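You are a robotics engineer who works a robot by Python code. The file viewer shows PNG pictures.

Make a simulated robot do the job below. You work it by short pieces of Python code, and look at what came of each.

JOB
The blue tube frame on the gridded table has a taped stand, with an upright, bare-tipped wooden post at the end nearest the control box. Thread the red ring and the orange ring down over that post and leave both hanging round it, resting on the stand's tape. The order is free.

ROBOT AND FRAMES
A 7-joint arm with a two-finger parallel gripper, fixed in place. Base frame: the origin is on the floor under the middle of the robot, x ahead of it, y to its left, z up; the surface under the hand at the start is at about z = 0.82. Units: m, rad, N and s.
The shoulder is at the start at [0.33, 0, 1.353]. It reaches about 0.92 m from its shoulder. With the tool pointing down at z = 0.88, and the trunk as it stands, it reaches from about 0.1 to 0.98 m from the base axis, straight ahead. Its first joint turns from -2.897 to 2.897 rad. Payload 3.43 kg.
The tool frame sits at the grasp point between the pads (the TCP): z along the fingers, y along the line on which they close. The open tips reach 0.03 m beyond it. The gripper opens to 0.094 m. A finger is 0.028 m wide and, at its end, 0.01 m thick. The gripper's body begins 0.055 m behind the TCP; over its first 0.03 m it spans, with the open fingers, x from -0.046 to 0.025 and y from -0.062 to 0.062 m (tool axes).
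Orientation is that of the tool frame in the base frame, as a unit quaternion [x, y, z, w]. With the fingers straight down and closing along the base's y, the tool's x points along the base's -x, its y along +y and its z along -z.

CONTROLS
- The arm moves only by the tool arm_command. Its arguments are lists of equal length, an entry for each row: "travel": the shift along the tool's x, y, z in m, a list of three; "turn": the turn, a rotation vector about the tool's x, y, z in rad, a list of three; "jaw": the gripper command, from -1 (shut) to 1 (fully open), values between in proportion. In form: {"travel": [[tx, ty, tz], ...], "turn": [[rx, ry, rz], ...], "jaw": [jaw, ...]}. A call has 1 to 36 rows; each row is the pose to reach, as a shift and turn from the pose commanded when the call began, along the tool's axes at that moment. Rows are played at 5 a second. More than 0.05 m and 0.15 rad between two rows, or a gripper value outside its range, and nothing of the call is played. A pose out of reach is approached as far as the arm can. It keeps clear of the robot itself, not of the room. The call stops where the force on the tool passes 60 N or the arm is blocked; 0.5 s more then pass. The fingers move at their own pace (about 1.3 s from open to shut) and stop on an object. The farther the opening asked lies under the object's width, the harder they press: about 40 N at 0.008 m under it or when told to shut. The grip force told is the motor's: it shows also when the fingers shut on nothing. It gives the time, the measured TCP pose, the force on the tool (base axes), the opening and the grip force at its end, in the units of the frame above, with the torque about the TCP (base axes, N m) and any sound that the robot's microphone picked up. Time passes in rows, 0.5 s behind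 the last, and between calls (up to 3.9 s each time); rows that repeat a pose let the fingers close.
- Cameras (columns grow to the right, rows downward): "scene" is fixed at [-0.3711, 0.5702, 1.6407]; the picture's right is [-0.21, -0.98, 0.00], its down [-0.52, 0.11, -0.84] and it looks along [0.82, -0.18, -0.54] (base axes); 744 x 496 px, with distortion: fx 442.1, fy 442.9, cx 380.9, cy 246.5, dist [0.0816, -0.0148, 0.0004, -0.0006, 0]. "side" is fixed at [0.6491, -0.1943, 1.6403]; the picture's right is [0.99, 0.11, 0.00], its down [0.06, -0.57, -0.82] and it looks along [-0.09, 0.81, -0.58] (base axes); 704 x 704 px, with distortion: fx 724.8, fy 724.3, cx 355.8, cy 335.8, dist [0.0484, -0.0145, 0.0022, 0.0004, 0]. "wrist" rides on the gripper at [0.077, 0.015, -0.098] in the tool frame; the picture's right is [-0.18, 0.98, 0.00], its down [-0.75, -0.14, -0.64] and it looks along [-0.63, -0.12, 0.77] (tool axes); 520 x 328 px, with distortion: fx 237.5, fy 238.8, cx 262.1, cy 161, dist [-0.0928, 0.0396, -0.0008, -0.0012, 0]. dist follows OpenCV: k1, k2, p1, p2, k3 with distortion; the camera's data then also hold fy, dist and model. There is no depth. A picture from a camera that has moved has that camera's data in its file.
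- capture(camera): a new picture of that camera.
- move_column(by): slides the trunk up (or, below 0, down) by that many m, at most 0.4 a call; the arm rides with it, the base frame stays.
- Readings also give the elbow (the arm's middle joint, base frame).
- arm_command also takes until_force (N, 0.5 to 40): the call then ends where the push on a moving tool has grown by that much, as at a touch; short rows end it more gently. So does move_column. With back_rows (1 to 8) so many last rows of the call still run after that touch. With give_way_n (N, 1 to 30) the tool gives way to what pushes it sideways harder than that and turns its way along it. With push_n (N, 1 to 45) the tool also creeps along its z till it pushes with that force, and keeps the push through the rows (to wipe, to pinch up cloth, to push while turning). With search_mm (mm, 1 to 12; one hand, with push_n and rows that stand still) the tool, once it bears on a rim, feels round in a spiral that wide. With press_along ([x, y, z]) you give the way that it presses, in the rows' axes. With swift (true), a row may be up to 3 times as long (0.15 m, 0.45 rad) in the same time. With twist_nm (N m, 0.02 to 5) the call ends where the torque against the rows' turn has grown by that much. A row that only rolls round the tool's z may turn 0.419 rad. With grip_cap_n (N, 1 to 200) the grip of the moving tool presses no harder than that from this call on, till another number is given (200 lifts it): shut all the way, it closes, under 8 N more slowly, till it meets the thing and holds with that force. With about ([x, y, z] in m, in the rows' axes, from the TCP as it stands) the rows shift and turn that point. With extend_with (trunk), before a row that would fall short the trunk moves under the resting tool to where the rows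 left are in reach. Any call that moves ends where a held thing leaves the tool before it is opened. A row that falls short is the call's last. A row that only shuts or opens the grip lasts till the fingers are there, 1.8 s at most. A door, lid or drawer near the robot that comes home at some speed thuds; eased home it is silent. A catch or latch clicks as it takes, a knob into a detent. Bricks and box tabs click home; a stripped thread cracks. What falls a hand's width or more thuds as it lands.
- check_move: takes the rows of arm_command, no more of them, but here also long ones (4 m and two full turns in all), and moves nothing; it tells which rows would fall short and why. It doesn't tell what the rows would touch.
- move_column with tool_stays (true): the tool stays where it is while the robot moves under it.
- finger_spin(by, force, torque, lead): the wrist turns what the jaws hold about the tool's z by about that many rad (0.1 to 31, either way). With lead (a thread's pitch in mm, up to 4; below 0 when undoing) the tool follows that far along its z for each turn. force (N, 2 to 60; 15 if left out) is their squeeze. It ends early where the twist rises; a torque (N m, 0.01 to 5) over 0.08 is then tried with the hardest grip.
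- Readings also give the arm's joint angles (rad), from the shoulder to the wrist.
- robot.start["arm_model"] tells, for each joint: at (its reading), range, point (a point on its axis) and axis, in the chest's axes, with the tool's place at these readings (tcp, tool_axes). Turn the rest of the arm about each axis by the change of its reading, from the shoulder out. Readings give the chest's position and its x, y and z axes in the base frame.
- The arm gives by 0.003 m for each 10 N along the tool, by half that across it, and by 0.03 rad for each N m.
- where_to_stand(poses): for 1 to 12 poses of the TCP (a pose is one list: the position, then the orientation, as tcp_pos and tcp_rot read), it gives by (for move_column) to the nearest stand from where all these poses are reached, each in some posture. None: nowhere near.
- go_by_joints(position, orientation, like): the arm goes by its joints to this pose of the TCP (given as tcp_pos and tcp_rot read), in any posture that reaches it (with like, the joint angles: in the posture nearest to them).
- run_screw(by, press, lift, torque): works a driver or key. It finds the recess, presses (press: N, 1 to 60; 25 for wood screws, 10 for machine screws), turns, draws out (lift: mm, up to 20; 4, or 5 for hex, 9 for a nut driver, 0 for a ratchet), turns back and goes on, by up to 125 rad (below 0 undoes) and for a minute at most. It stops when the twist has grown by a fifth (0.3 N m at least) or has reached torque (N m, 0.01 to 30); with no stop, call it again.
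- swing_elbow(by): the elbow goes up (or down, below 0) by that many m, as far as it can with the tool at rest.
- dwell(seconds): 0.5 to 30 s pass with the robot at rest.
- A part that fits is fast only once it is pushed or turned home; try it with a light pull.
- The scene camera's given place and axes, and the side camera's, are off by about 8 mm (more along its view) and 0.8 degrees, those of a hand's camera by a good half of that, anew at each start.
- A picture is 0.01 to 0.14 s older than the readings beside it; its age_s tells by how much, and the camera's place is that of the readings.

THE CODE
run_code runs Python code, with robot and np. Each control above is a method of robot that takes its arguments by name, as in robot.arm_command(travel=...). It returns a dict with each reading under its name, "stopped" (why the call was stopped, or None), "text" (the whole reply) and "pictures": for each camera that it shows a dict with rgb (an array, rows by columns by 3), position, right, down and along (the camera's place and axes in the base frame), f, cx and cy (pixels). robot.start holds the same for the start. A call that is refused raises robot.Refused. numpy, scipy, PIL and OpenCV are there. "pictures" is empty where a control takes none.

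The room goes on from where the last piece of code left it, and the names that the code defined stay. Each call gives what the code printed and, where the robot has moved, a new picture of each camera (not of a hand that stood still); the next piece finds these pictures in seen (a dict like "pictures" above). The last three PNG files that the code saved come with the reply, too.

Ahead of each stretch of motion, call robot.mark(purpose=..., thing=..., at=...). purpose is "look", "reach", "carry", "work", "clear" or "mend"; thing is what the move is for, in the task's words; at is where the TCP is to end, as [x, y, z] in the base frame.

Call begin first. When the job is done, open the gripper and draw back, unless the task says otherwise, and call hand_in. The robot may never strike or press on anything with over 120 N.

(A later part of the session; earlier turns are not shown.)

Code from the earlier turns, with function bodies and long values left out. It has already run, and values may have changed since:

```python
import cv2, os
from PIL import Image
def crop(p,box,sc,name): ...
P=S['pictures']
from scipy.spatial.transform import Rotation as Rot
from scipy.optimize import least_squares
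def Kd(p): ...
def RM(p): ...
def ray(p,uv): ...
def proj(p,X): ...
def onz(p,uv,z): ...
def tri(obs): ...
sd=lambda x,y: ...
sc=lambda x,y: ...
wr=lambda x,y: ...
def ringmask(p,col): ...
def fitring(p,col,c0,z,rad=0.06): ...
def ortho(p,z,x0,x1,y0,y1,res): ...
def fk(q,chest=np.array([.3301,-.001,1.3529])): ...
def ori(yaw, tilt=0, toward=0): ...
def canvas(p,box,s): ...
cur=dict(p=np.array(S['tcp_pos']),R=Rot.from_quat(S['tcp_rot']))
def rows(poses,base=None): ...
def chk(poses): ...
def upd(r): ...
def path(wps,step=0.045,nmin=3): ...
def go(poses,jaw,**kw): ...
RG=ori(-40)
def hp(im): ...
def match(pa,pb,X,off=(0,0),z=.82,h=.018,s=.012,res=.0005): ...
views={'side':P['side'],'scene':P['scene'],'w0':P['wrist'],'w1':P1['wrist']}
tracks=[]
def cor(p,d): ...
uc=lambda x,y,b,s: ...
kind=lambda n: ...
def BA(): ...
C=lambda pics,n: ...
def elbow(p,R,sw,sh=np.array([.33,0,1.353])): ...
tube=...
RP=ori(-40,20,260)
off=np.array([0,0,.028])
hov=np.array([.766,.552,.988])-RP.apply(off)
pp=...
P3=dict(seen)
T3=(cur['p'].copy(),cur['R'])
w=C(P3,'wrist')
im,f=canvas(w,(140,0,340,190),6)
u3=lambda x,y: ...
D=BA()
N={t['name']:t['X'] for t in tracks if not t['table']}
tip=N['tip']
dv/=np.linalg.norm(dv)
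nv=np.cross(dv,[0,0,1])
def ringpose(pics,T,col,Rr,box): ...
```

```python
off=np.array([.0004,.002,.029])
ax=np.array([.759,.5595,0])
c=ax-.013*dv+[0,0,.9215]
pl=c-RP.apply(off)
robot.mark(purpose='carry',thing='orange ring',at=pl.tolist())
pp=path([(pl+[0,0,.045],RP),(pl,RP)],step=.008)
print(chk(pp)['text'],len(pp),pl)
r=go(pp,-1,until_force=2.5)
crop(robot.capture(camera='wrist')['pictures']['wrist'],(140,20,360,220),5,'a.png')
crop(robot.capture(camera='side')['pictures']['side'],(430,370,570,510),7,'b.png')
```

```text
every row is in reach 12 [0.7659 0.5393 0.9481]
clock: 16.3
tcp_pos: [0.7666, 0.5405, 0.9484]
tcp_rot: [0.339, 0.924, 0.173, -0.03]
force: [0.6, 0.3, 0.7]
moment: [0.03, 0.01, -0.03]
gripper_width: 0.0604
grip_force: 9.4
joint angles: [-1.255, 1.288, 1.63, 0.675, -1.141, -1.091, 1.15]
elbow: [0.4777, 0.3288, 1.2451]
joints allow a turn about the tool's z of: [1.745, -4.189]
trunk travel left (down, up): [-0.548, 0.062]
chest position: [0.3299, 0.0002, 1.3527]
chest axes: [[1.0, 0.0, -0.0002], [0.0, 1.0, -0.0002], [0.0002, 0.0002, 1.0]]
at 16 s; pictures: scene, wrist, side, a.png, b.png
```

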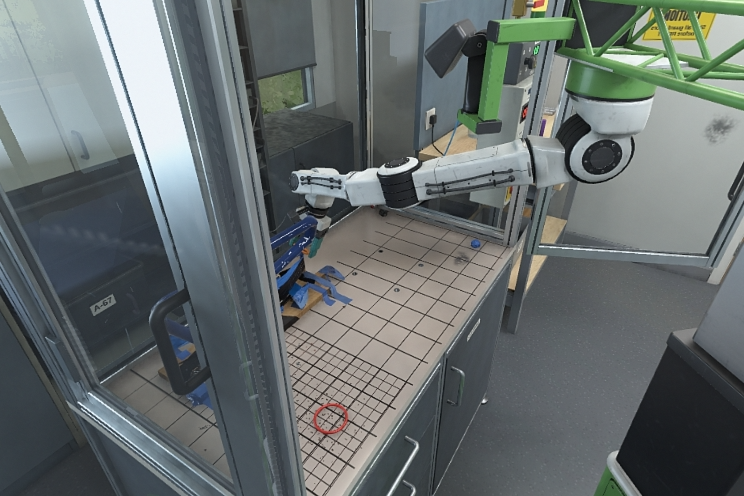

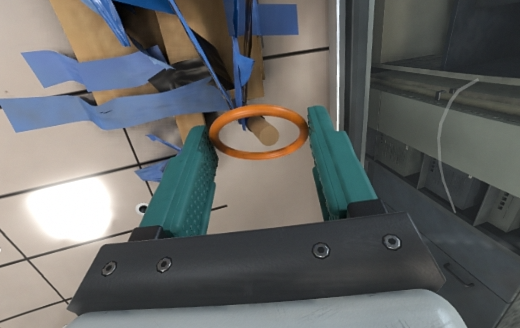

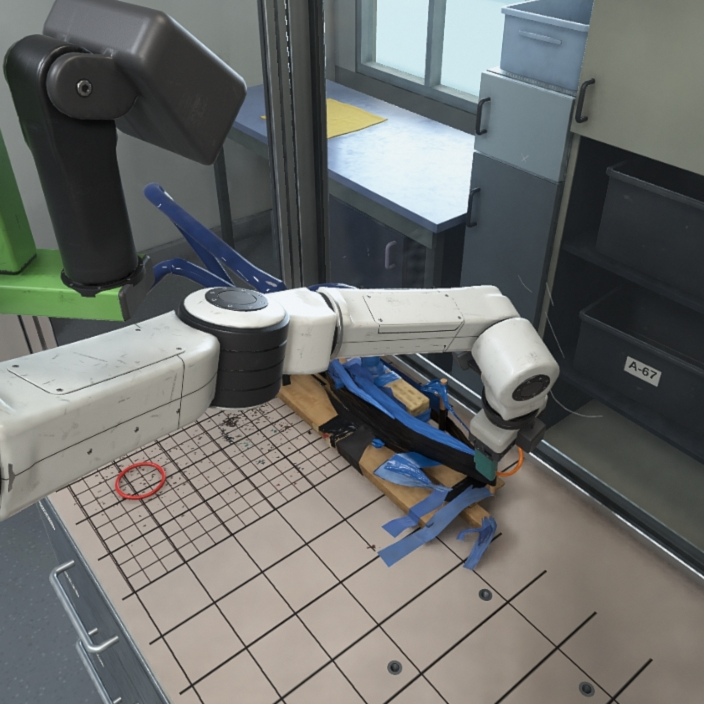

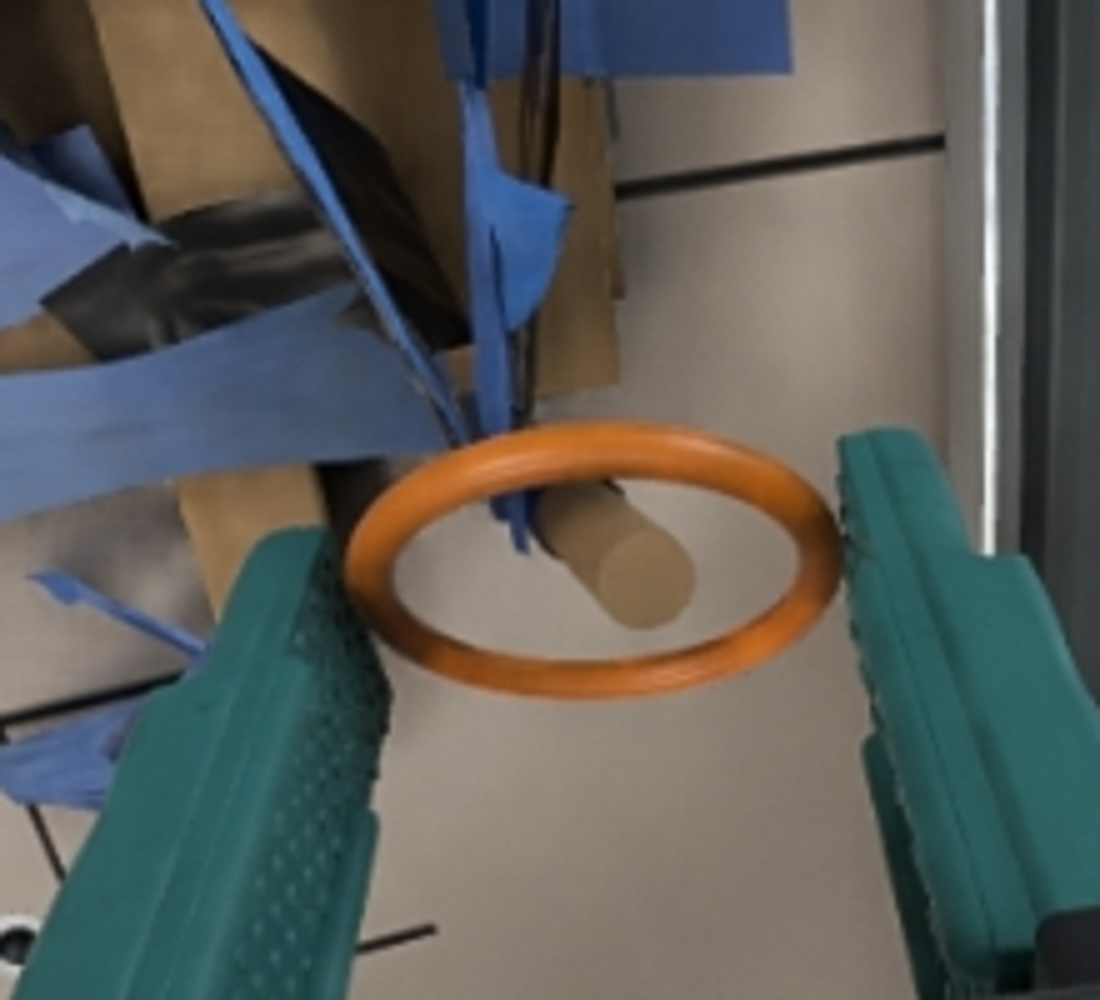

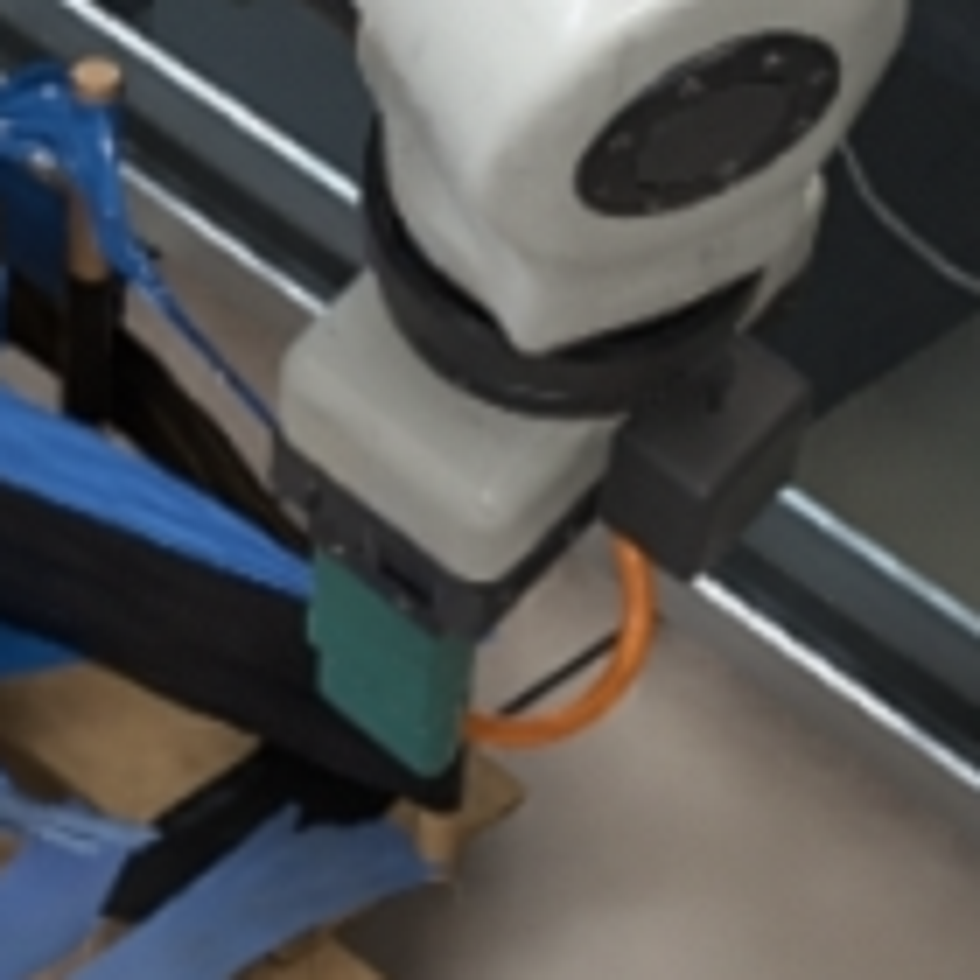

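```python
P4=dict(seen);T4=(cur['p'].copy(),cur['R'])
views['w4']=P4['wrist'];u4=lambda x,y:uc(x,y,(140,20),5)
for t in tracks:
    if t['table']:continue
    if t['name']=='tip':t['ob'].append(('w4',u4(646,579)))
    elif t['name']=='spike':t['ob'].append(('w4',u4(571,204)))
D=BA();N={t['name']:t['X'] for t in tracks if not t['table']};tip=N['tip']
def ringpose(pics,T,col,Rr,box,q0=(0,0,.028,0,0)):
    w=C(pics,'wrist');hsv=cv2.cvtColor(w['rgb'],cv2.COLOR_RGB2HSV).astype(int);h,s,v=hsv[...,0],hsv[...,1],hsv[...,2]
    m=((h>=7)&(h<=18)&(s>165)&(v>60)) if col=='orange' else (((h<7)|(h>170))&(s>120)&(v>40))
    mm=np.zeros_like(m);mm[box[1]:box[3],box[0]:box[2]]=1;ys,xs=np.nonzero(m&mm);U=np.c_[xs,ys]
    from scipy.spatial import cKDTree
    th=np.linspace(0,2*np.pi,2000)
    pts=lambda q:T[0]+T[1].apply(q[:3]+Rot.from_rotvec([q[3],q[4],0]).apply(np.c_[np.cos(th),np.sin(th),0*th]*Rr))
    from scipy.optimize import minimize
    sc_=np.array([.001,.001,.001,.03,.03])
    o=minimize(lambda z:np.mean(np.minimum(cKDTree(proj(w,pts(z*sc_))).query(U)[0],12)**2),np.array(q0)/sc_,method='Powell')
    return o.x*sc_,pts(o.x*sc_),o.fun
q,X,e=ringpose(P4,T4,'orange',.0277,(205,100,312,165),(0,.002,.029,0,.4));print(q,e)
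c=X.mean(0);n=np.cross(X[0]-c,X[500]-c);n/=np.linalg.norm(n);n*=np.sign(n[2])
print('centre',c,'normal',n,'top',X[X[:,2].argmax()],'near',X[0],(X[0]-tip)@dv)
pa=np.array([.05,-.07,-1]);hit=tip+pa*((c-tip)@n)/(pa@n);print('post meets ring plane',hit,np.linalg.norm(hit-c))
```

```text
cams [[-0.0019 -0.002   0.0087 -0.0103 -0.0007 -0.0014]
 [ 0.0005 -0.0014 -0.008  -0.0017  0.0091  0.0011]
 [ 0.0048 -0.0081  0.0002 -0.0034 -0.0023  0.0002]] table 0.8183294540326654 0.0007055857312170665 hw 0.013600683380548524 rms 0.6804306968519936 max 4.988372835277265 fing [-1.3  0.7 -1.  -0.3  0.4 -0.8  1.   0.3  0.9 -0.3  0.4 -1.2 -0.1  0.3
  0.1 -0.1 -1.  -0.3]
tip [0.7574 0.5598 0.9549] [0.0006 0.0004 0.001 ]
tip2 [0.6858 0.663  0.9517] [0.0008 0.0018 0.0021]
spike [0.7337 0.5821 0.9495] [0.0006 0.0005 0.0013]
[ 0.0003  0.0008  0.0298 -0.0447  0.4646] 5.608245749202706
centre [0.7687 0.5513 0.9207] normal [ 0.2614 -0.6105  0.7476] top [0.7606 0.5704 0.9391] near [0.7487 0.5622 0.9366] 0.007932902106916015
post meets ring plane [0.7586 0.5581 0.9298] 0.015126040748173145
at 16 s; pictures: none, as the robot has not moved
```

```python
robot.mark(purpose='clear',thing='orange ring',at=(cur['p']+[0,-.015,.07]).tolist())
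r=go([(cur['p'],cur['R'])]*4,[.36,.5,.75,1])
crop(robot.capture(camera='wrist')['pictures']['wrist'],(140,20,360,220),5,'a.png')
crop(robot.capture(camera='side')['pictures']['side'],(430,370,570,510),7,'b.png')
```

```text
clock: 17.9
tcp_pos: [0.7676, 0.5399, 0.946]
tcp_rot: [0.339, 0.925, 0.173, -0.031]
force: [-0.5, 0.9, 0.2]
mean force: [0.12, 0.06, -0.05]
moment: [0.01, 0.0, -0.01]
gripper_width: 0.0938
grip_force: 0.1
joint angles: [-1.251, 1.286, 1.628, 0.665, -1.141, -1.091, 1.155]
elbow: [0.4784, 0.3298, 1.247]
joints allow a turn about the tool's z of: [1.745, -4.189]
trunk travel left (down, up): [-0.548, 0.062]
chest position: [0.3299, 0.0002, 1.3527]
chest axes: [[1.0, 0.0, -0.0002], [0.0, 1.0, -0.0002], [0.0002, 0.0002, 1.0]]
at 18 s; pictures: scene, wrist, side, a.png, b.png
```

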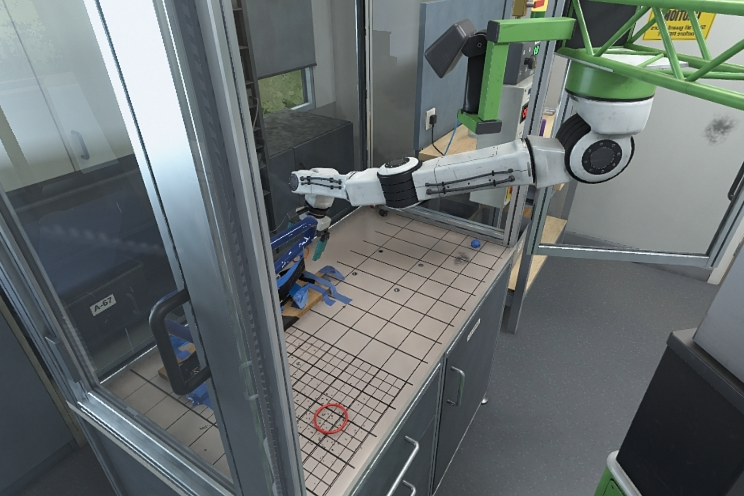

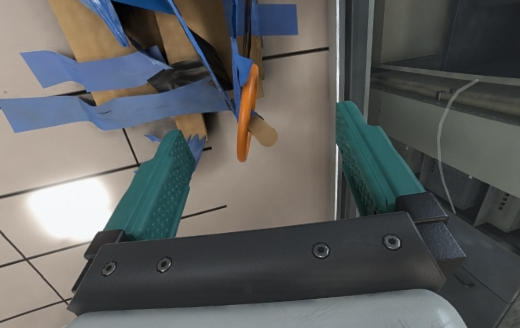

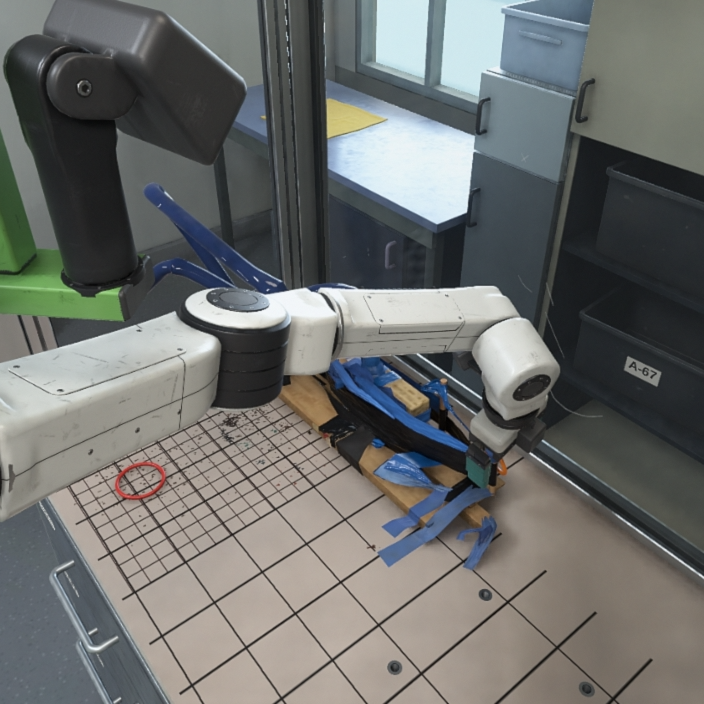

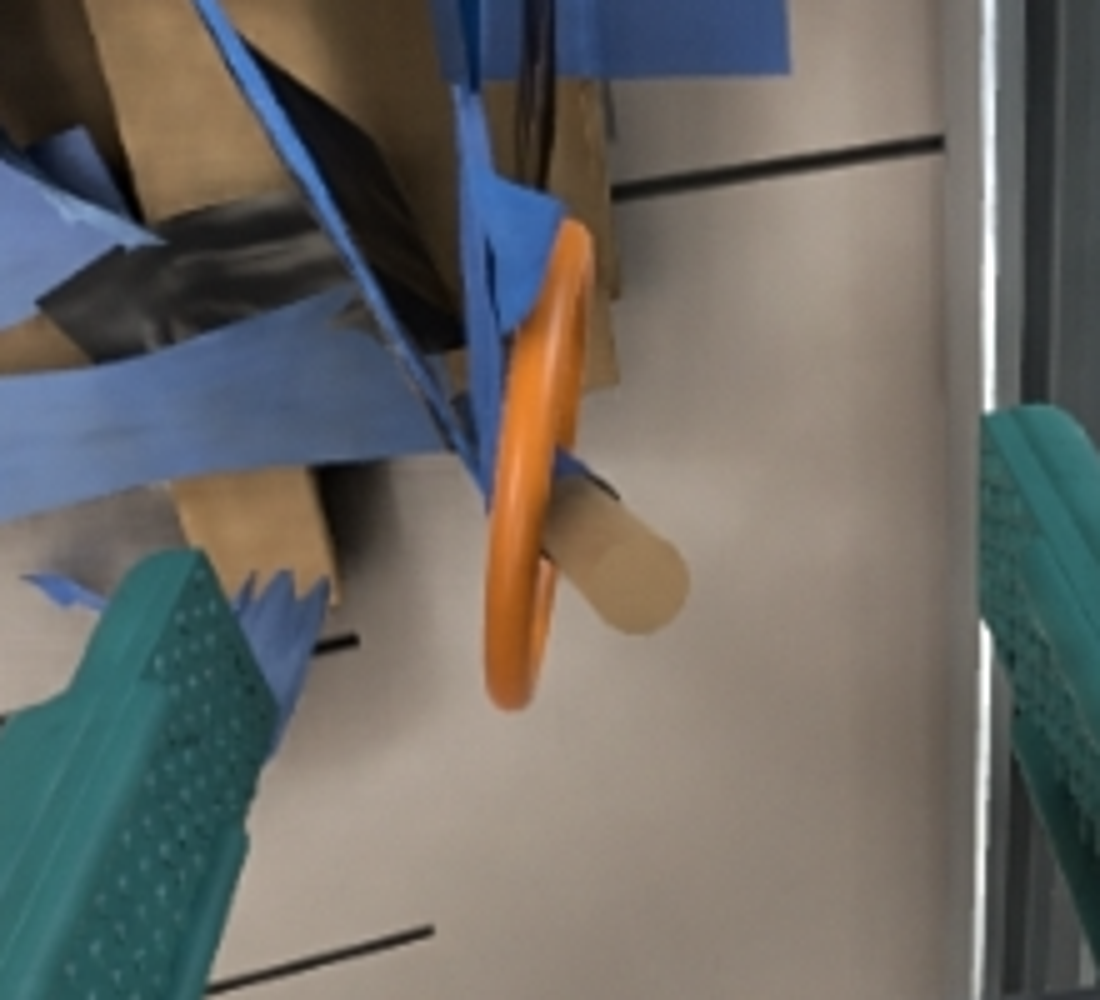

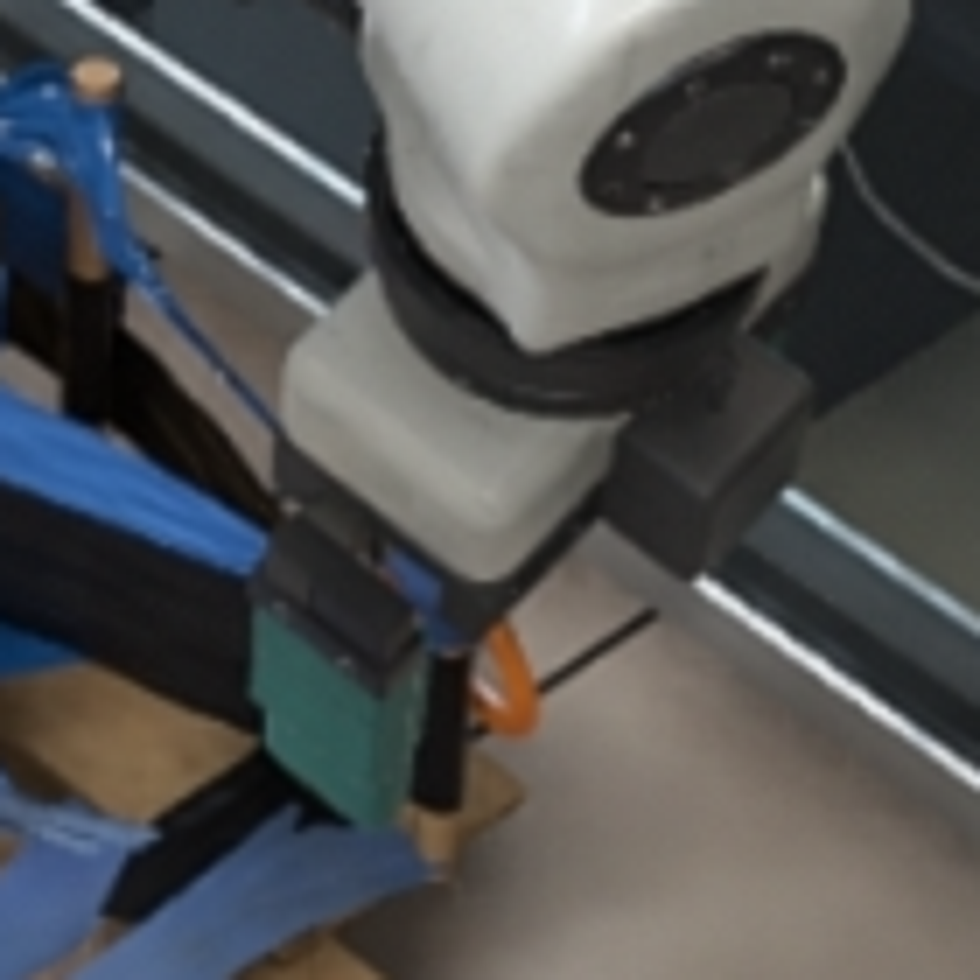

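```python
P5=dict(seen);T5=(cur['p'].copy(),cur['R'])
rc=np.mean([fitring(C(P,n),'red',np.array([.242,.54]),.8215)[0] for n in ('side','scene')],0);print(rc)
pp=path([(cur['p']+[-.002,-.004,.06],RP),([.72,.48,1.025],ori(-40,16,260)),([.60,.355,1.0],ori(-40,6,260)),([.45,.335,.96],RG),([.31,.43,.92],RG),([rc[0],rc[1],.885],RG)],step=.042)
print(chk(pp)['text'],len(pp))
dm=[]
for p,R in pp:
    E,W,d=elbow(p,R,0);l=np.cross([0,0,1],W-E);l/=np.linalg.norm(l);F=np.linspace(E,W+.065*l,30);dm.append(np.linalg.norm(F[:,None]-tube[None],axis=2).min().round(3))
print(np.array(dm))
if min(dm)>.1:
    robot.mark(purpose='reach',thing='red ring',at=[rc[0],rc[1],.849])
    r=go(pp,1)
    crop(r['pictures']['side'] if 'side' in r['pictures'] else robot.capture(camera='side')['pictures']['side'],(450,400,540,500),10,'b.png')
```

```text
[0.2422 0.5375 0.0339]
every row is in reach 23
[0.159 0.158 0.159 0.152 0.148 0.147 0.15  0.153 0.156 0.15  0.142 0.132
 0.133 0.145 0.16  0.174 0.181 0.182 0.179 0.173 0.168 0.165 0.164]
clock: 22.9
tcp_pos: [0.2414, 0.5354, 0.8865]
tcp_rot: [0.342, 0.94, 0.0, 0.003]
force: [-0.2, 0.4, 0.4]
moment: [-0.01, 0.01, 0.03]
gripper_width: 0.0938
grip_force: 0.1
joint angles: [-2.361, 1.292, 1.941, 1.101, -1.48, -1.121, 1.887]
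elbow: [0.105, 0.2705, 1.2382]
joints allow a turn about the tool's z of: [1.047, -4.887]
trunk travel left (down, up): [-0.548, 0.062]
chest position: [0.3286, 0.0003, 1.3527]
chest axes: [[1.0, 0.0, 0.0], [0.0, 1.0, -0.0002], [0.0, 0.0002, 1.0]]
at 23 s; pictures: scene, wrist, side, b.png
```

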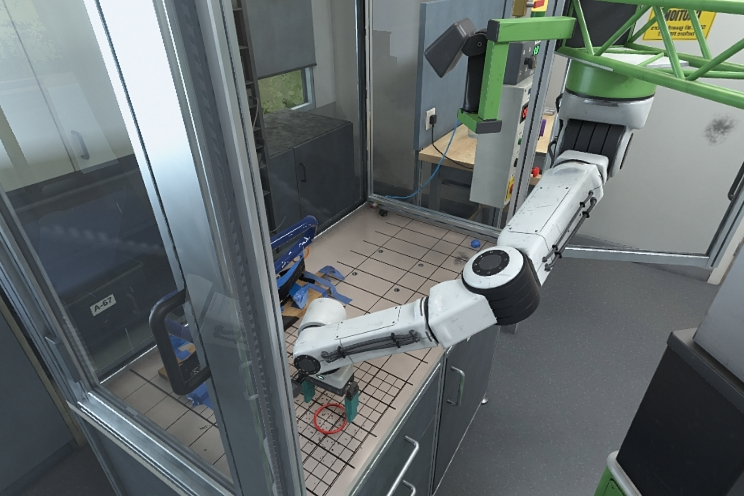

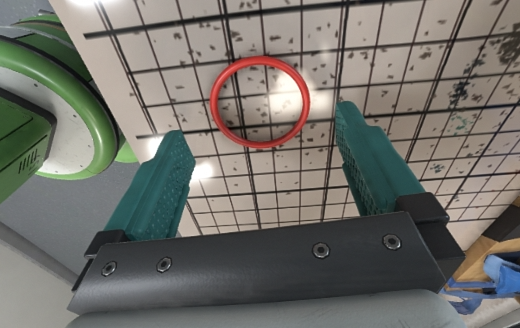

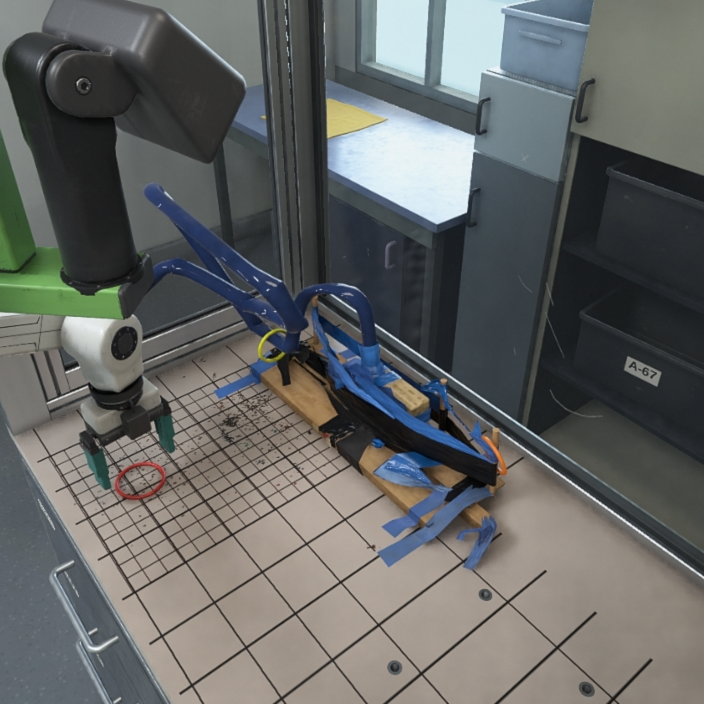

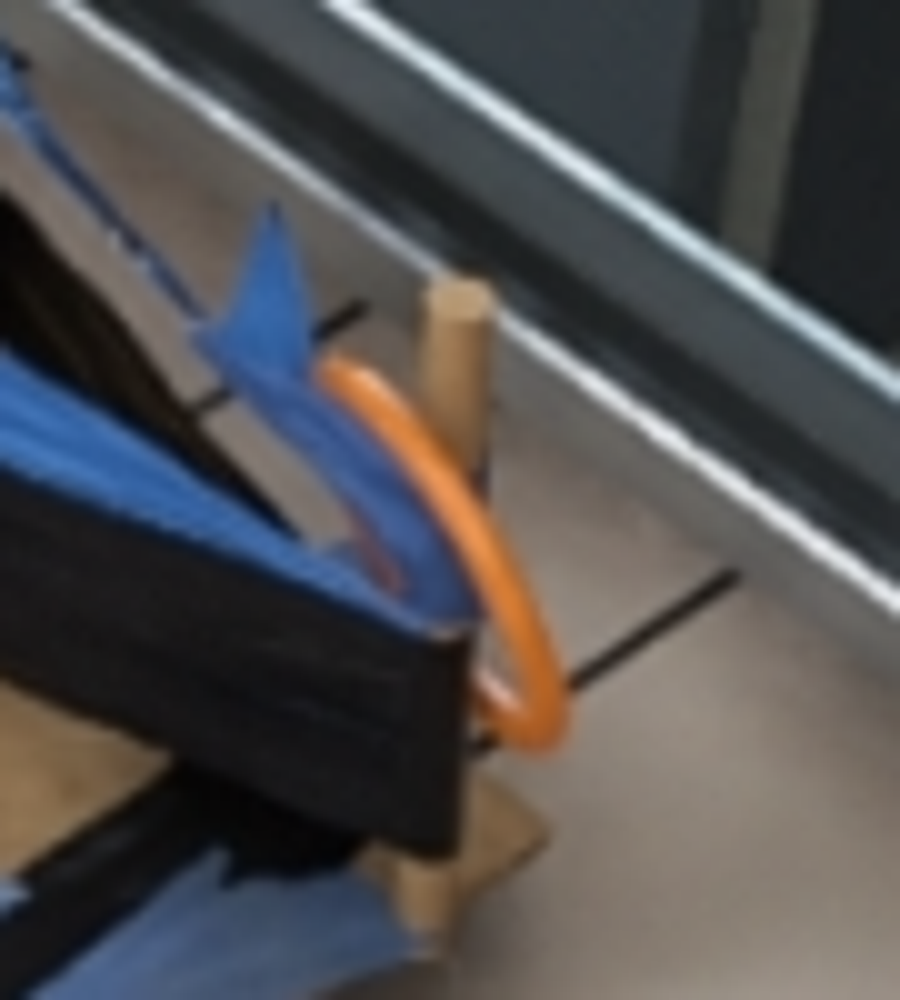

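```python
P6=dict(seen)
fr=fitring(C(P6,'wrist'),'red',rc,.8212);print(fr)
g=np.array([fr[0][0],fr[0][1],.8486])
assert np.linalg.norm(g[:2]-rc[:2])<.008
robot.mark(purpose='reach',thing='red ring',at=g.tolist())
r=go(path([(g+[0,0,.012],RG),(g,RG)],step=.008),1,until_force=2.5)
if r['stopped'] is None and cur['p'][2]<.8505:
    r=go([(cur['p'],cur['R'])],-1,grip_cap_n=12)
crop(robot.capture(camera='wrist')['pictures']['wrist'],(160,60,360,200),5,'a.png')
```

```text
(array([0.2431, 0.5391, 0.034 ]), array([-0.0032,  0.0031]), 2259)
clock: 25.5
tcp_pos: [0.243, 0.5399, 0.8497]
tcp_rot: [0.343, 0.939, -0.001, -0.001]
force: [0.0, 0.1, 0.4]
moment: [-0.01, -0.05, -0.03]
gripper_width: 0.0937
grip_force: 0.0
joint angles: [-2.318, 1.222, 1.937, 0.988, -1.456, -1.084, 1.932]
elbow: [0.1226, 0.2743, 1.2131]
joints allow a turn about the tool's z of: [1.047, -4.887]
trunk travel left (down, up): [-0.548, 0.062]
chest position: [0.3286, 0.0003, 1.3527]
chest axes: [[1.0, 0.0, 0.0], [0.0, 1.0, -0.0002], [0.0, 0.0002, 1.0]]
stopped in row 9: the force on the tool changed by as much as was asked; the commanded pose now lies on the row's line, as far along as the tool got
at 25 s; pictures: scene, wrist, side, a.png
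```

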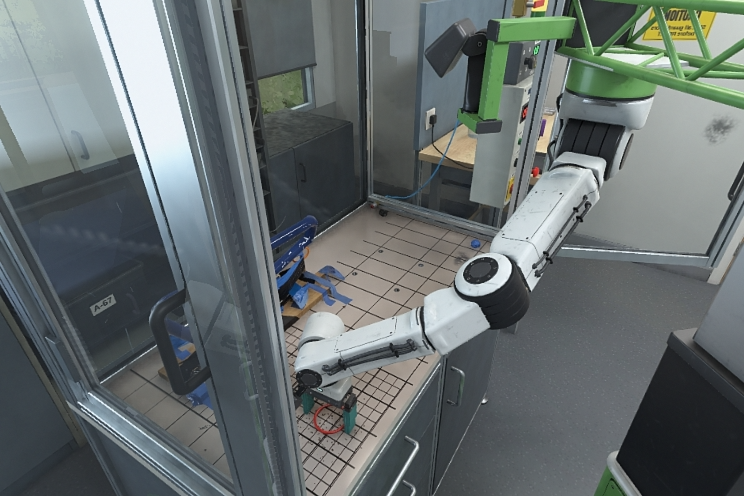

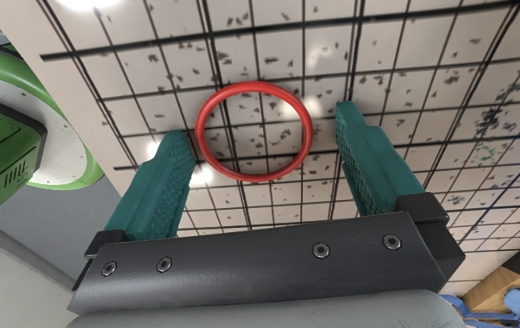

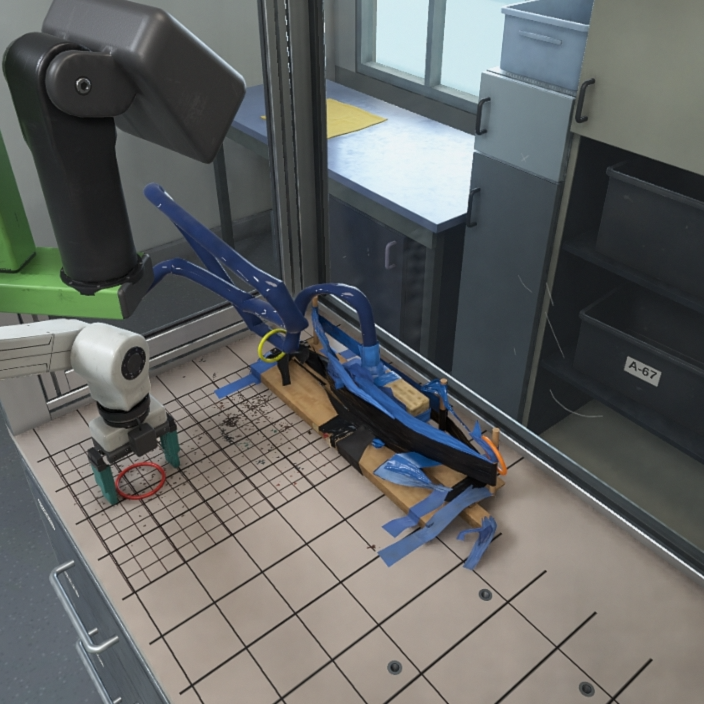

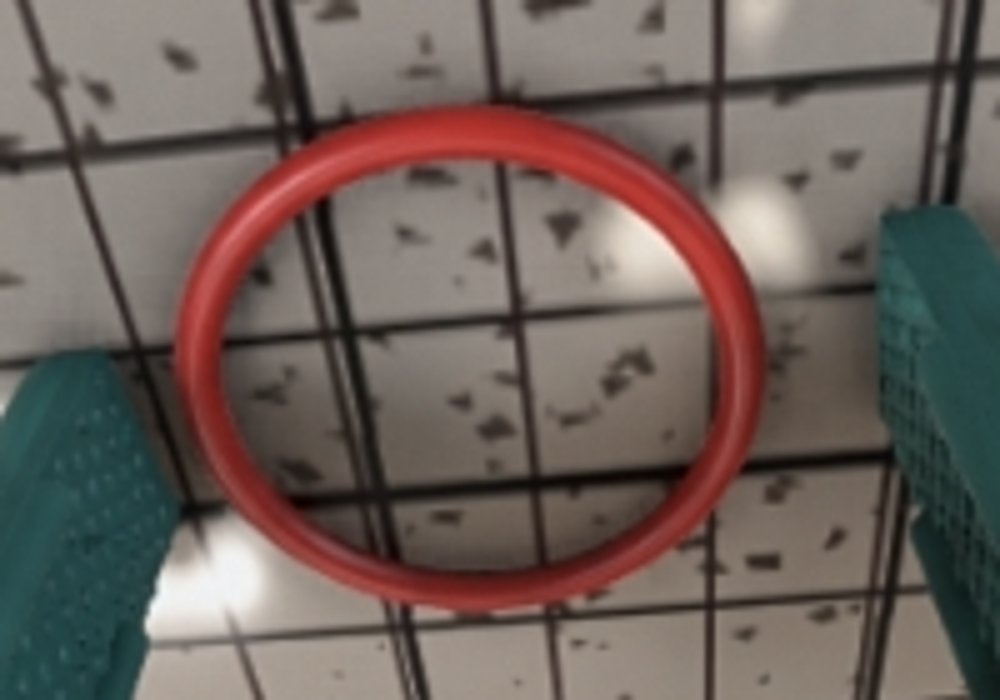

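```python
r=go([(cur['p'],cur['R'])],-1,grip_cap_n=12)
from scipy.spatial import cKDTree
from scipy.optimize import minimize
def cmask(w,col,box,smin):
    hsv=cv2.cvtColor(w['rgb'],cv2.COLOR_RGB2HSV).astype(int);h,s,v=hsv[...,0],hsv[...,1],hsv[...,2]
    m=((h>=7)&(h<=15)&(s>smin)&(v>100)) if col=='orange' else (((h<5)|(h>172))&(s>smin)&(v>70))
    mm=np.zeros_like(m);mm[box[1]:box[3],box[0]:box[2]]=1;ys,xs=np.nonzero(m&mm);return np.c_[xs,ys]
th=np.linspace(0,2*np.pi,720,endpoint=False)
def circ(q,Rr):return q[:3]+Rot.from_rotvec([q[3],q[4],0]).apply(np.c_[np.cos(th),np.sin(th),0*th]*Rr)
def fit3(obs,Rr,q0):
    s_=np.array([.001,.001,.001,.03,.03])
    o=minimize(lambda z:sum(k*np.mean(np.minimum(cKDTree(proj(w,circ(q0+z*s_,Rr))).query(U)[0],10)**2) for w,U,k in obs),np.zeros(5),method='Powell')
    return q0+o.x*s_,o.fun
w5=C(P5,'wrist');s6=C(P6,'side')
qo,e=fit3([(w5,cmask(w5,'orange',(230,60,265,165),150),1),(s6,cmask(s6,'orange',(478,432,510,478),150),6)],.0277,np.array([.76,.565,.91,-.8,.8]))
Xo=circ(qo,.0277);print(qo,e,Rot.from_rotvec([qo[3],qo[4],0]).apply([0,0,1]))
print('s (to spike), t (to wall), z');print(np.c_[(Xo-tip)@dv,(Xo-tip)@nv,Xo[:,2]][::30])
im,f=canvas(s6,(450,400,540,500),10)
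for u in proj(s6,Xo[::10]):cv2.circle(im,f(u),2,(0,255,0),-1)
Image.fromarray(im).save('a.png')
```

```text
clock: 27.4
tcp_pos: [0.243, 0.5396, 0.8496]
tcp_rot: [0.344, 0.939, -0.001, 0.0]
force: [0.3, -1.0, 1.5]
mean force: [0.16, -0.33, 0.86]
moment: [-0.05, 0.03, 0.04]
gripper_width: 0.0731
grip_force: 10.2
joint angles: [-2.32, 1.22, 1.936, 0.99, -1.454, -1.084, 1.934]
elbow: [0.1215, 0.2757, 1.214]
joints allow a turn about the tool's z of: [1.047, -4.887]
trunk travel left (down, up): [-0.548, 0.062]
chest position: [0.3286, 0.0003, 1.3527]
chest axes: [[1.0, 0.0, 0.0], [0.0, 1.0, -0.0001], [0.0, 0.0001, 1.0]]
[ 0.7601  0.5585  0.908  -0.5969  1.1156] 11.715075340764349 [0.8409 0.4499 0.3008]
s (to spike), t (to wall), z
[[-0.0177  0.0034  0.8847]
 [-0.0115  0.0064  0.8823]
 [-0.0048  0.009   0.8816]
 [ 0.0021  0.011   0.8827]
 [ 0.0086  0.0123  0.8856]
 [ 0.0143  0.0129  0.8899]
 [ 0.0189  0.0126  0.8955]
 [ 0.0219  0.0115  0.902 ]
 [ 0.0233  0.0097  0.9089]
 [ 0.0229  0.0073  0.9157]
 [ 0.0208  0.0044  0.9219]
 [ 0.017   0.0013  0.9273]
 [ 0.0119 -0.0018  0.9313]
 [ 0.0057 -0.0048  0.9337]
 [-0.001  -0.0073  0.9344]
 [-0.0078 -0.0094  0.9333]
 [-0.0144 -0.0107  0.9304]
 [-0.0201 -0.0112  0.9261]
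 [-0.0246 -0.011   0.9205]
 [-0.0277 -0.0099  0.914 ]
 [-0.0291 -0.0081  0.9071]
 [-0.0287 -0.0057  0.9003]
 [-0.0266 -0.0028  0.8941]
 [-0.0228  0.0003  0.8887]]
at 27 s; pictures: scene, wrist, side, a.png
```

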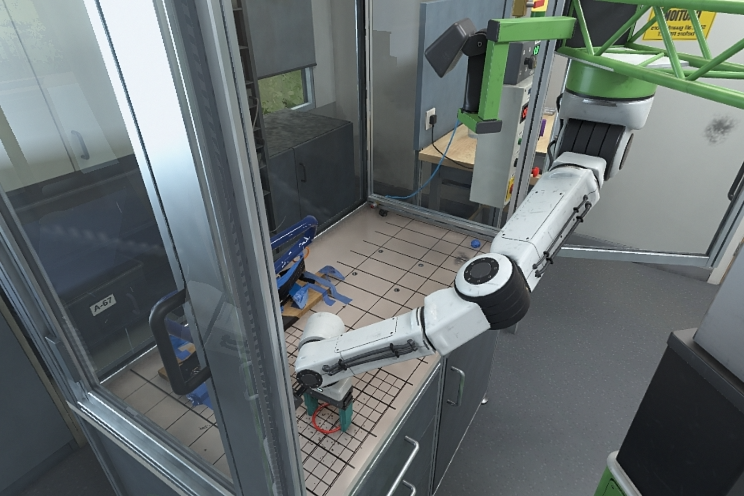

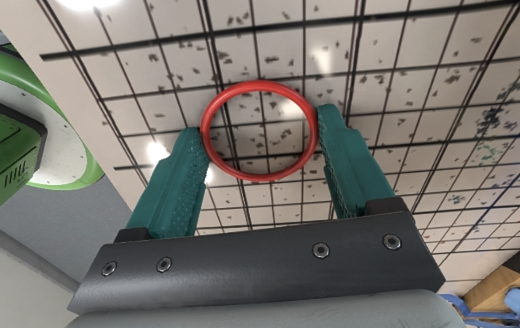

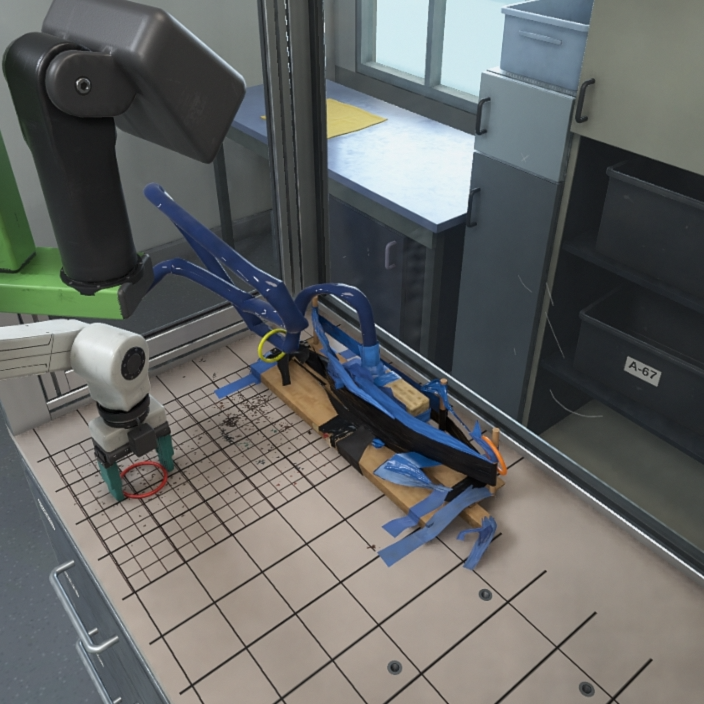

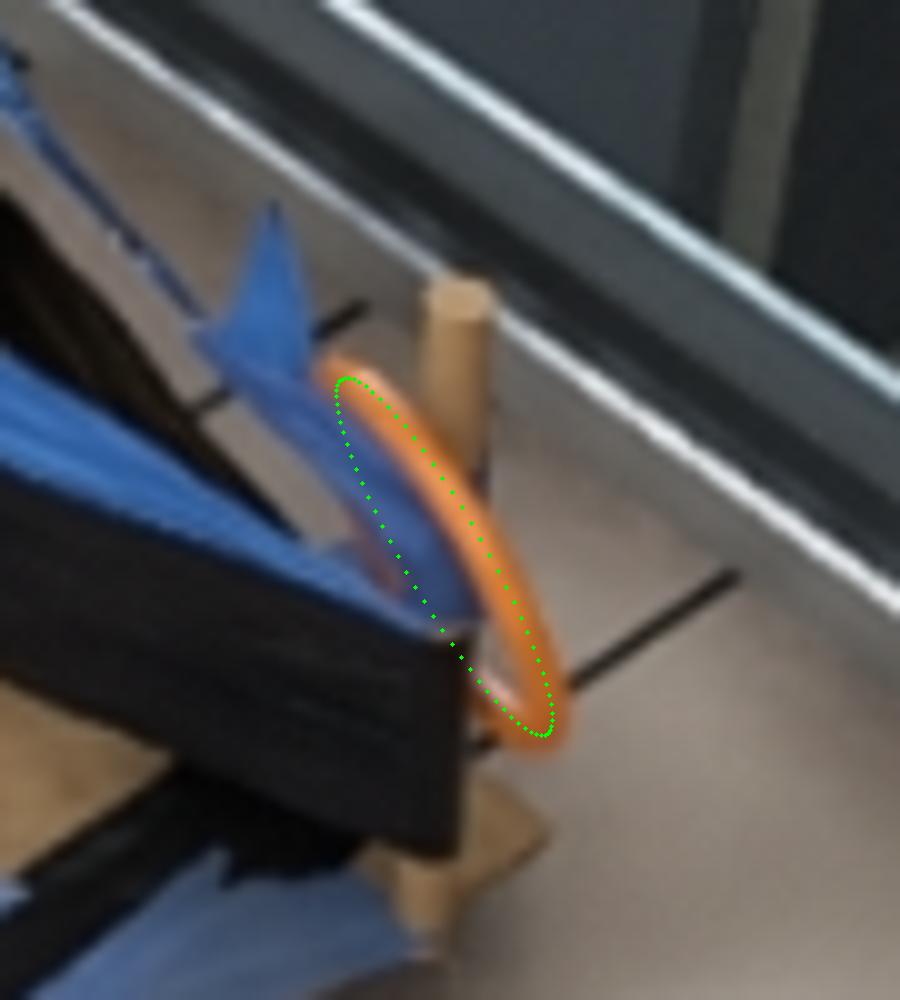

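```python
RP2=ori(-40,20,280)
off2=np.array([0,.001,.029])
c2=np.r_[tip[:2],0]-.0105*dv-.015*nv
hov=c2+[0,0,.982]-RP2.apply(off2);pl2=c2+[0,0,.917]-RP2.apply(off2)
pp=path([(cur['p']+[.002,-.004,.035],RG),([.31,.43,.925],RG),([.45,.335,.965],RG),([.60,.355,1.005],ori(-40,6,275)),([.715,.48,1.025],ori(-40,16,278)),(hov,RP2)],step=.038)
t=chk(pp+[(pl2,RP2)])['text'];print(t,len(pp),elbow(pl2,RP2,0))
if t.startswith('every'):
    robot.mark(purpose='carry',thing='red ring',at=pl2.tolist())
    r=go(pp,-1)
    crop(robot.capture(camera='wrist')['pictures']['wrist'],(140,0,360,200),5,'a.png')
```

```text
every row is in reach 24 (array([0.489 , 0.3171, 1.2377]), array([0.7682, 0.4622, 1.1367]), np.float64(0.6726242457023))
clock: 32.5
tcp_pos: [0.7572, 0.5361, 1.0095]
tcp_rot: [0.334, 0.926, 0.15, -0.088]
force: [-1.2, 0.1, -0.3]
moment: [0.0, 0.0, -0.01]
gripper_width: 0.0731
grip_force: 10.6
joint angles: [-1.265, 1.386, 1.628, 0.766, -1.138, -1.307, 1.103]
elbow: [0.476, 0.3367, 1.2837]
joints allow a turn about the tool's z of: [1.92, -4.189]
trunk travel left (down, up): [-0.548, 0.062]
chest position: [0.3288, 0.0004, 1.3529]
chest axes: [[1.0, 0.0, -0.0002], [0.0, 1.0, -0.0002], [0.0002, 0.0002, 1.0]]
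at 33 s; pictures: scene, wrist, side, a.png
```

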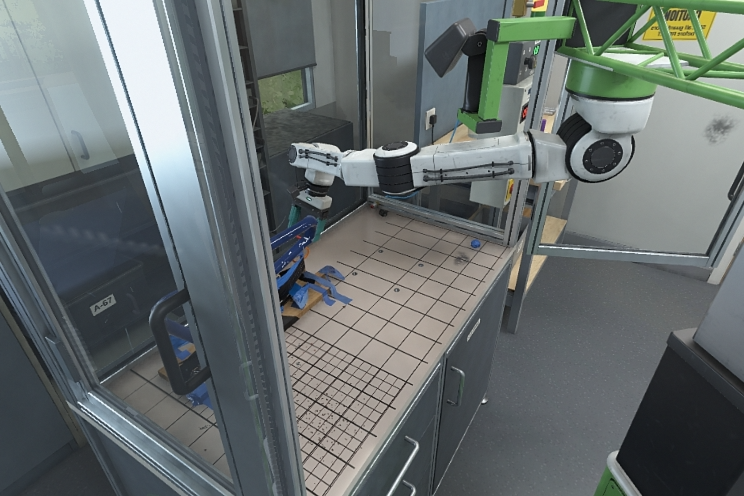

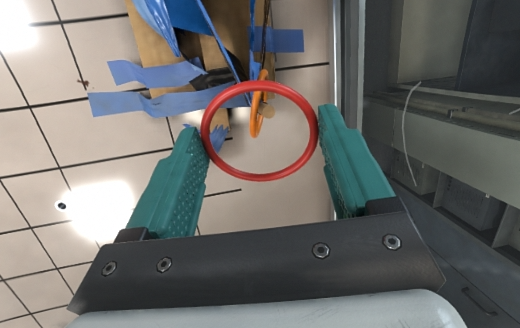

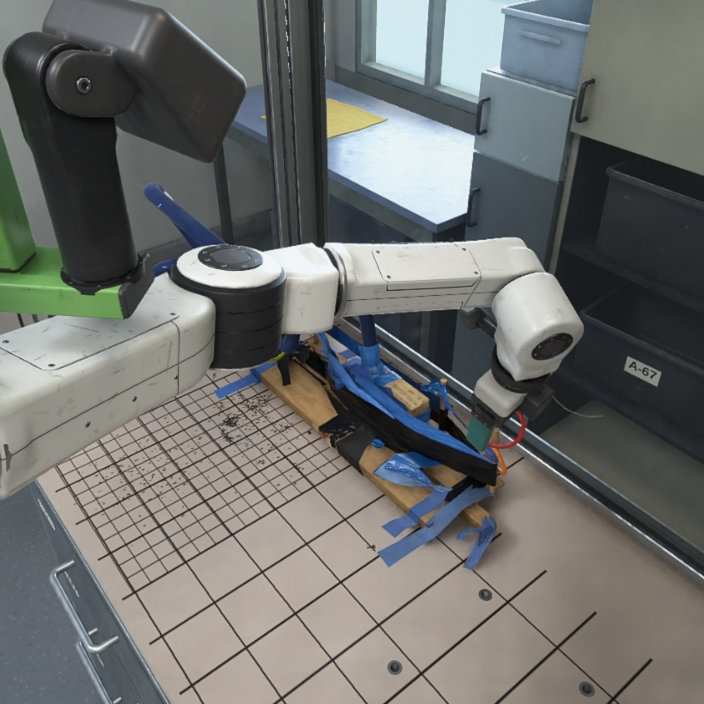

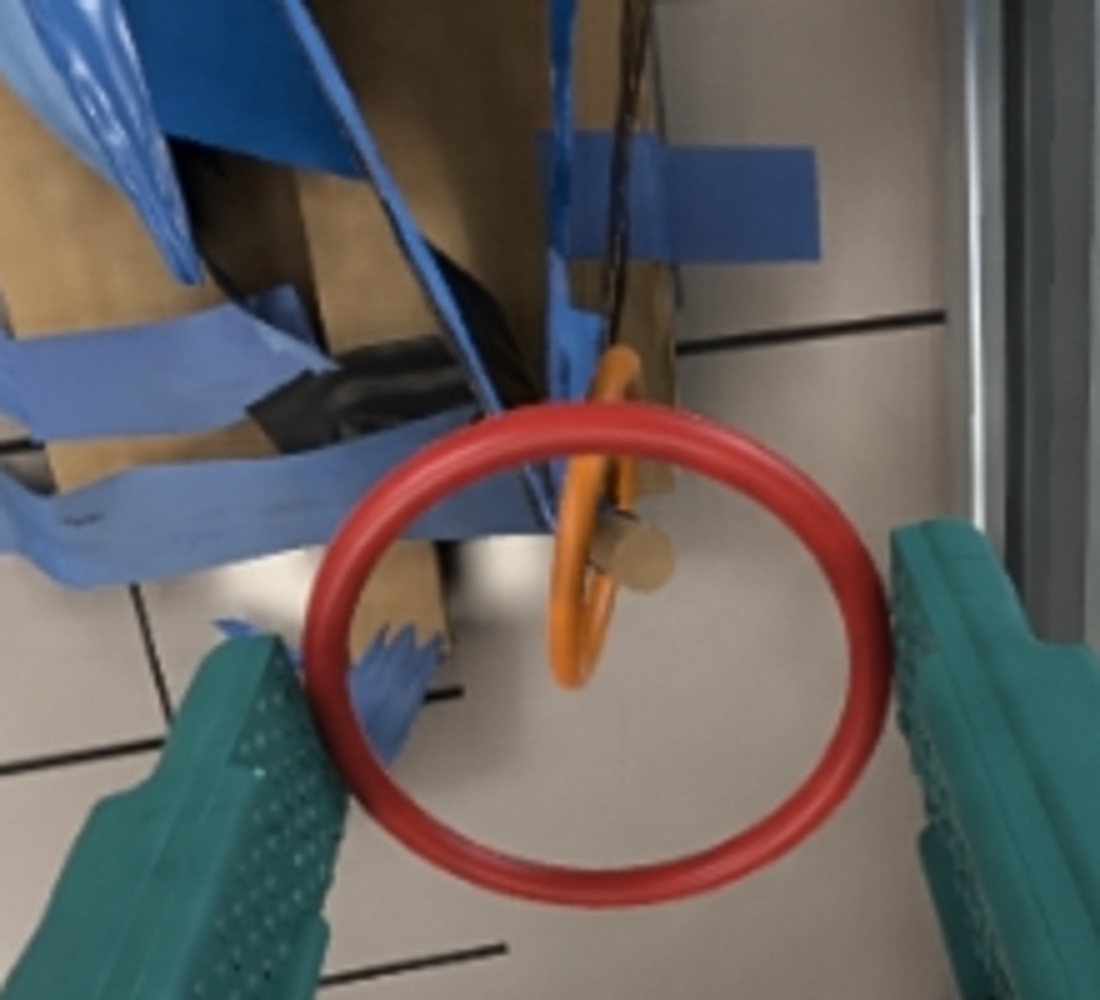

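```python
P7=dict(seen);T7=(cur['p'].copy(),cur['R']);w7=C(P7,'wrist')
tp=onz(w7,uc(644,559,(140,0),5),tip[2]);print(tp,tip)
q,X,e=ringpose(P7,T7,'red',.0339,(195,75,325,188),(0,.001,.029,0,0));print(q,e)
st=lambda X,o=None:np.c_[(np.atleast_2d(X)-tp)@dv,(np.atleast_2d(X)-tp)@nv,np.atleast_2d(X)[:,2]]
print(st(X.mean(0)))
qo,e=fit3([(w5,cmask(w5,'orange',(230,60,265,165),150),1),(w7,cmask(w7,'orange',(245,65,272,140),170),1),(s6,cmask(s6,'orange',(478,432,510,478),150),6)],.0277,qo);Xo=circ(qo,.0277)
for s0,t0 in [(-.0105,-.015),(-.008,-.015),(-.007,-.017)]:
    for z in (.922,.917):
        Y=X-X.mean(0)+np.r_[tp[:2],z]+s0*dv+t0*nv;d=np.linalg.norm(Y[:,None]-Xo[None],axis=2).min(1);Z=st(Y)
        i=np.argmin(np.abs(Z[:,1]+.002)+(Z[:,0]<0))
        print(s0,t0,z,'cross',Z[i],'to orange near/far',d[Z[:,0]>0].min().round(4),d[Z[:,0]<0].min().round(4),'post',np.linalg.norm(Z[:,:2],axis=1).min().round(4))
```

```text
[0.7588 0.5611 0.9549] [0.7574 0.5598 0.9549]
[-0.0017  0.0008  0.0296 -0.     -0.0108] 6.808398729867232
[[-0.0092 -0.0124  0.9815]]
-0.0105 -0.015 0.922 cross [ 0.0188 -0.002   0.933 ] to orange near/far 0.0056 0.0154 post 0.0138
-0.0105 -0.015 0.917 cross [ 0.0188 -0.002   0.928 ] to orange near/far 0.0016 0.0145 post 0.0138
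-0.008 -0.015 0.922 cross [ 0.0213 -0.002   0.933 ] to orange near/far 0.0069 0.013 post 0.0152
-0.008 -0.015 0.917 cross [ 0.0213 -0.002   0.928 ] to orange near/far 0.003 0.012 post 0.0152
-0.007 -0.017 0.922 cross [ 0.0213 -0.002   0.9332] to orange near/far 0.0068 0.0119 post 0.014
-0.007 -0.017 0.917 cross [ 0.0213 -0.002   0.9282] to orange near/far 0.0029 0.0108 post 0.014
at 33 s; pictures: none, as the robot has not moved
```

```python
dl=np.r_[tp[:2],.9195]-.0085*dv-.015*nv-X.mean(0)
pl2=cur['p']+dl;Rk=cur['R']
robot.mark(purpose='carry',thing='red ring',at=pl2.tolist())
r=go(path([(pl2+[0,0,.042],Rk),(pl2,Rk)],step=.008),-1,until_force=2.5)
P8={n:robot.capture(camera=n)['pictures'][n] for n in ('wrist','side')};T8=(cur['p'].copy(),cur['R'])
crop(P8['wrist'],(140,20,360,220),5,'a.png');crop(P8['side'],(430,370,570,510),7,'b.png')
q,X8,e=ringpose(P8,T8,'red',.0339,(195,75,325,188),(0,.001,.029,0,0.1));print(q,e,st(X8.mean(0)));print(st(X8[::125]))
```

```text
clock: 35.8
tcp_pos: [0.7537, 0.533, 0.9459]
tcp_rot: [0.334, 0.926, 0.151, -0.088]
force: [-0.1, 0.3, -0.4]
moment: [-0.05, -0.01, -0.01]
gripper_width: 0.0731
grip_force: 10.5
joint angles: [-1.218, 1.288, 1.618, 0.642, -1.086, -1.208, 1.136]
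elbow: [0.4884, 0.3199, 1.2492]
joints allow a turn about the tool's z of: [1.92, -4.189]
trunk travel left (down, up): [-0.548, 0.062]
chest position: [0.3289, 0.0003, 1.3529]
chest axes: [[1.0, 0.0, -0.0002], [0.0, 1.0, -0.0002], [0.0002, 0.0002, 1.0]]
[-0.0002  0.0027  0.0287 -0.0151  0.2069] 7.278390128355766 [[-0.0075 -0.0155  0.9195]]
[[ 0.0225 -0.0196  0.9348]
 [ 0.0203 -0.0067  0.9367]
 [ 0.014   0.0049  0.9359]
 [ 0.0044  0.0134  0.9327]
 [-0.0071  0.0174  0.9275]
 [-0.0186  0.0165  0.921 ]
 [-0.0284  0.0107  0.9143]
 [-0.0351  0.0008  0.9084]
 [-0.0375 -0.0115  0.9042]
 [-0.0354 -0.0244  0.9023]
 [-0.029  -0.036   0.9031]
 [-0.0194 -0.0444  0.9063]
 [-0.0079 -0.0485  0.9116]
 [ 0.0036 -0.0475  0.9181]
 [ 0.0134 -0.0417  0.9247]
 [ 0.02   -0.0318  0.9306]]
at 36 s; pictures: scene, wrist, side, a.png, b.png
```

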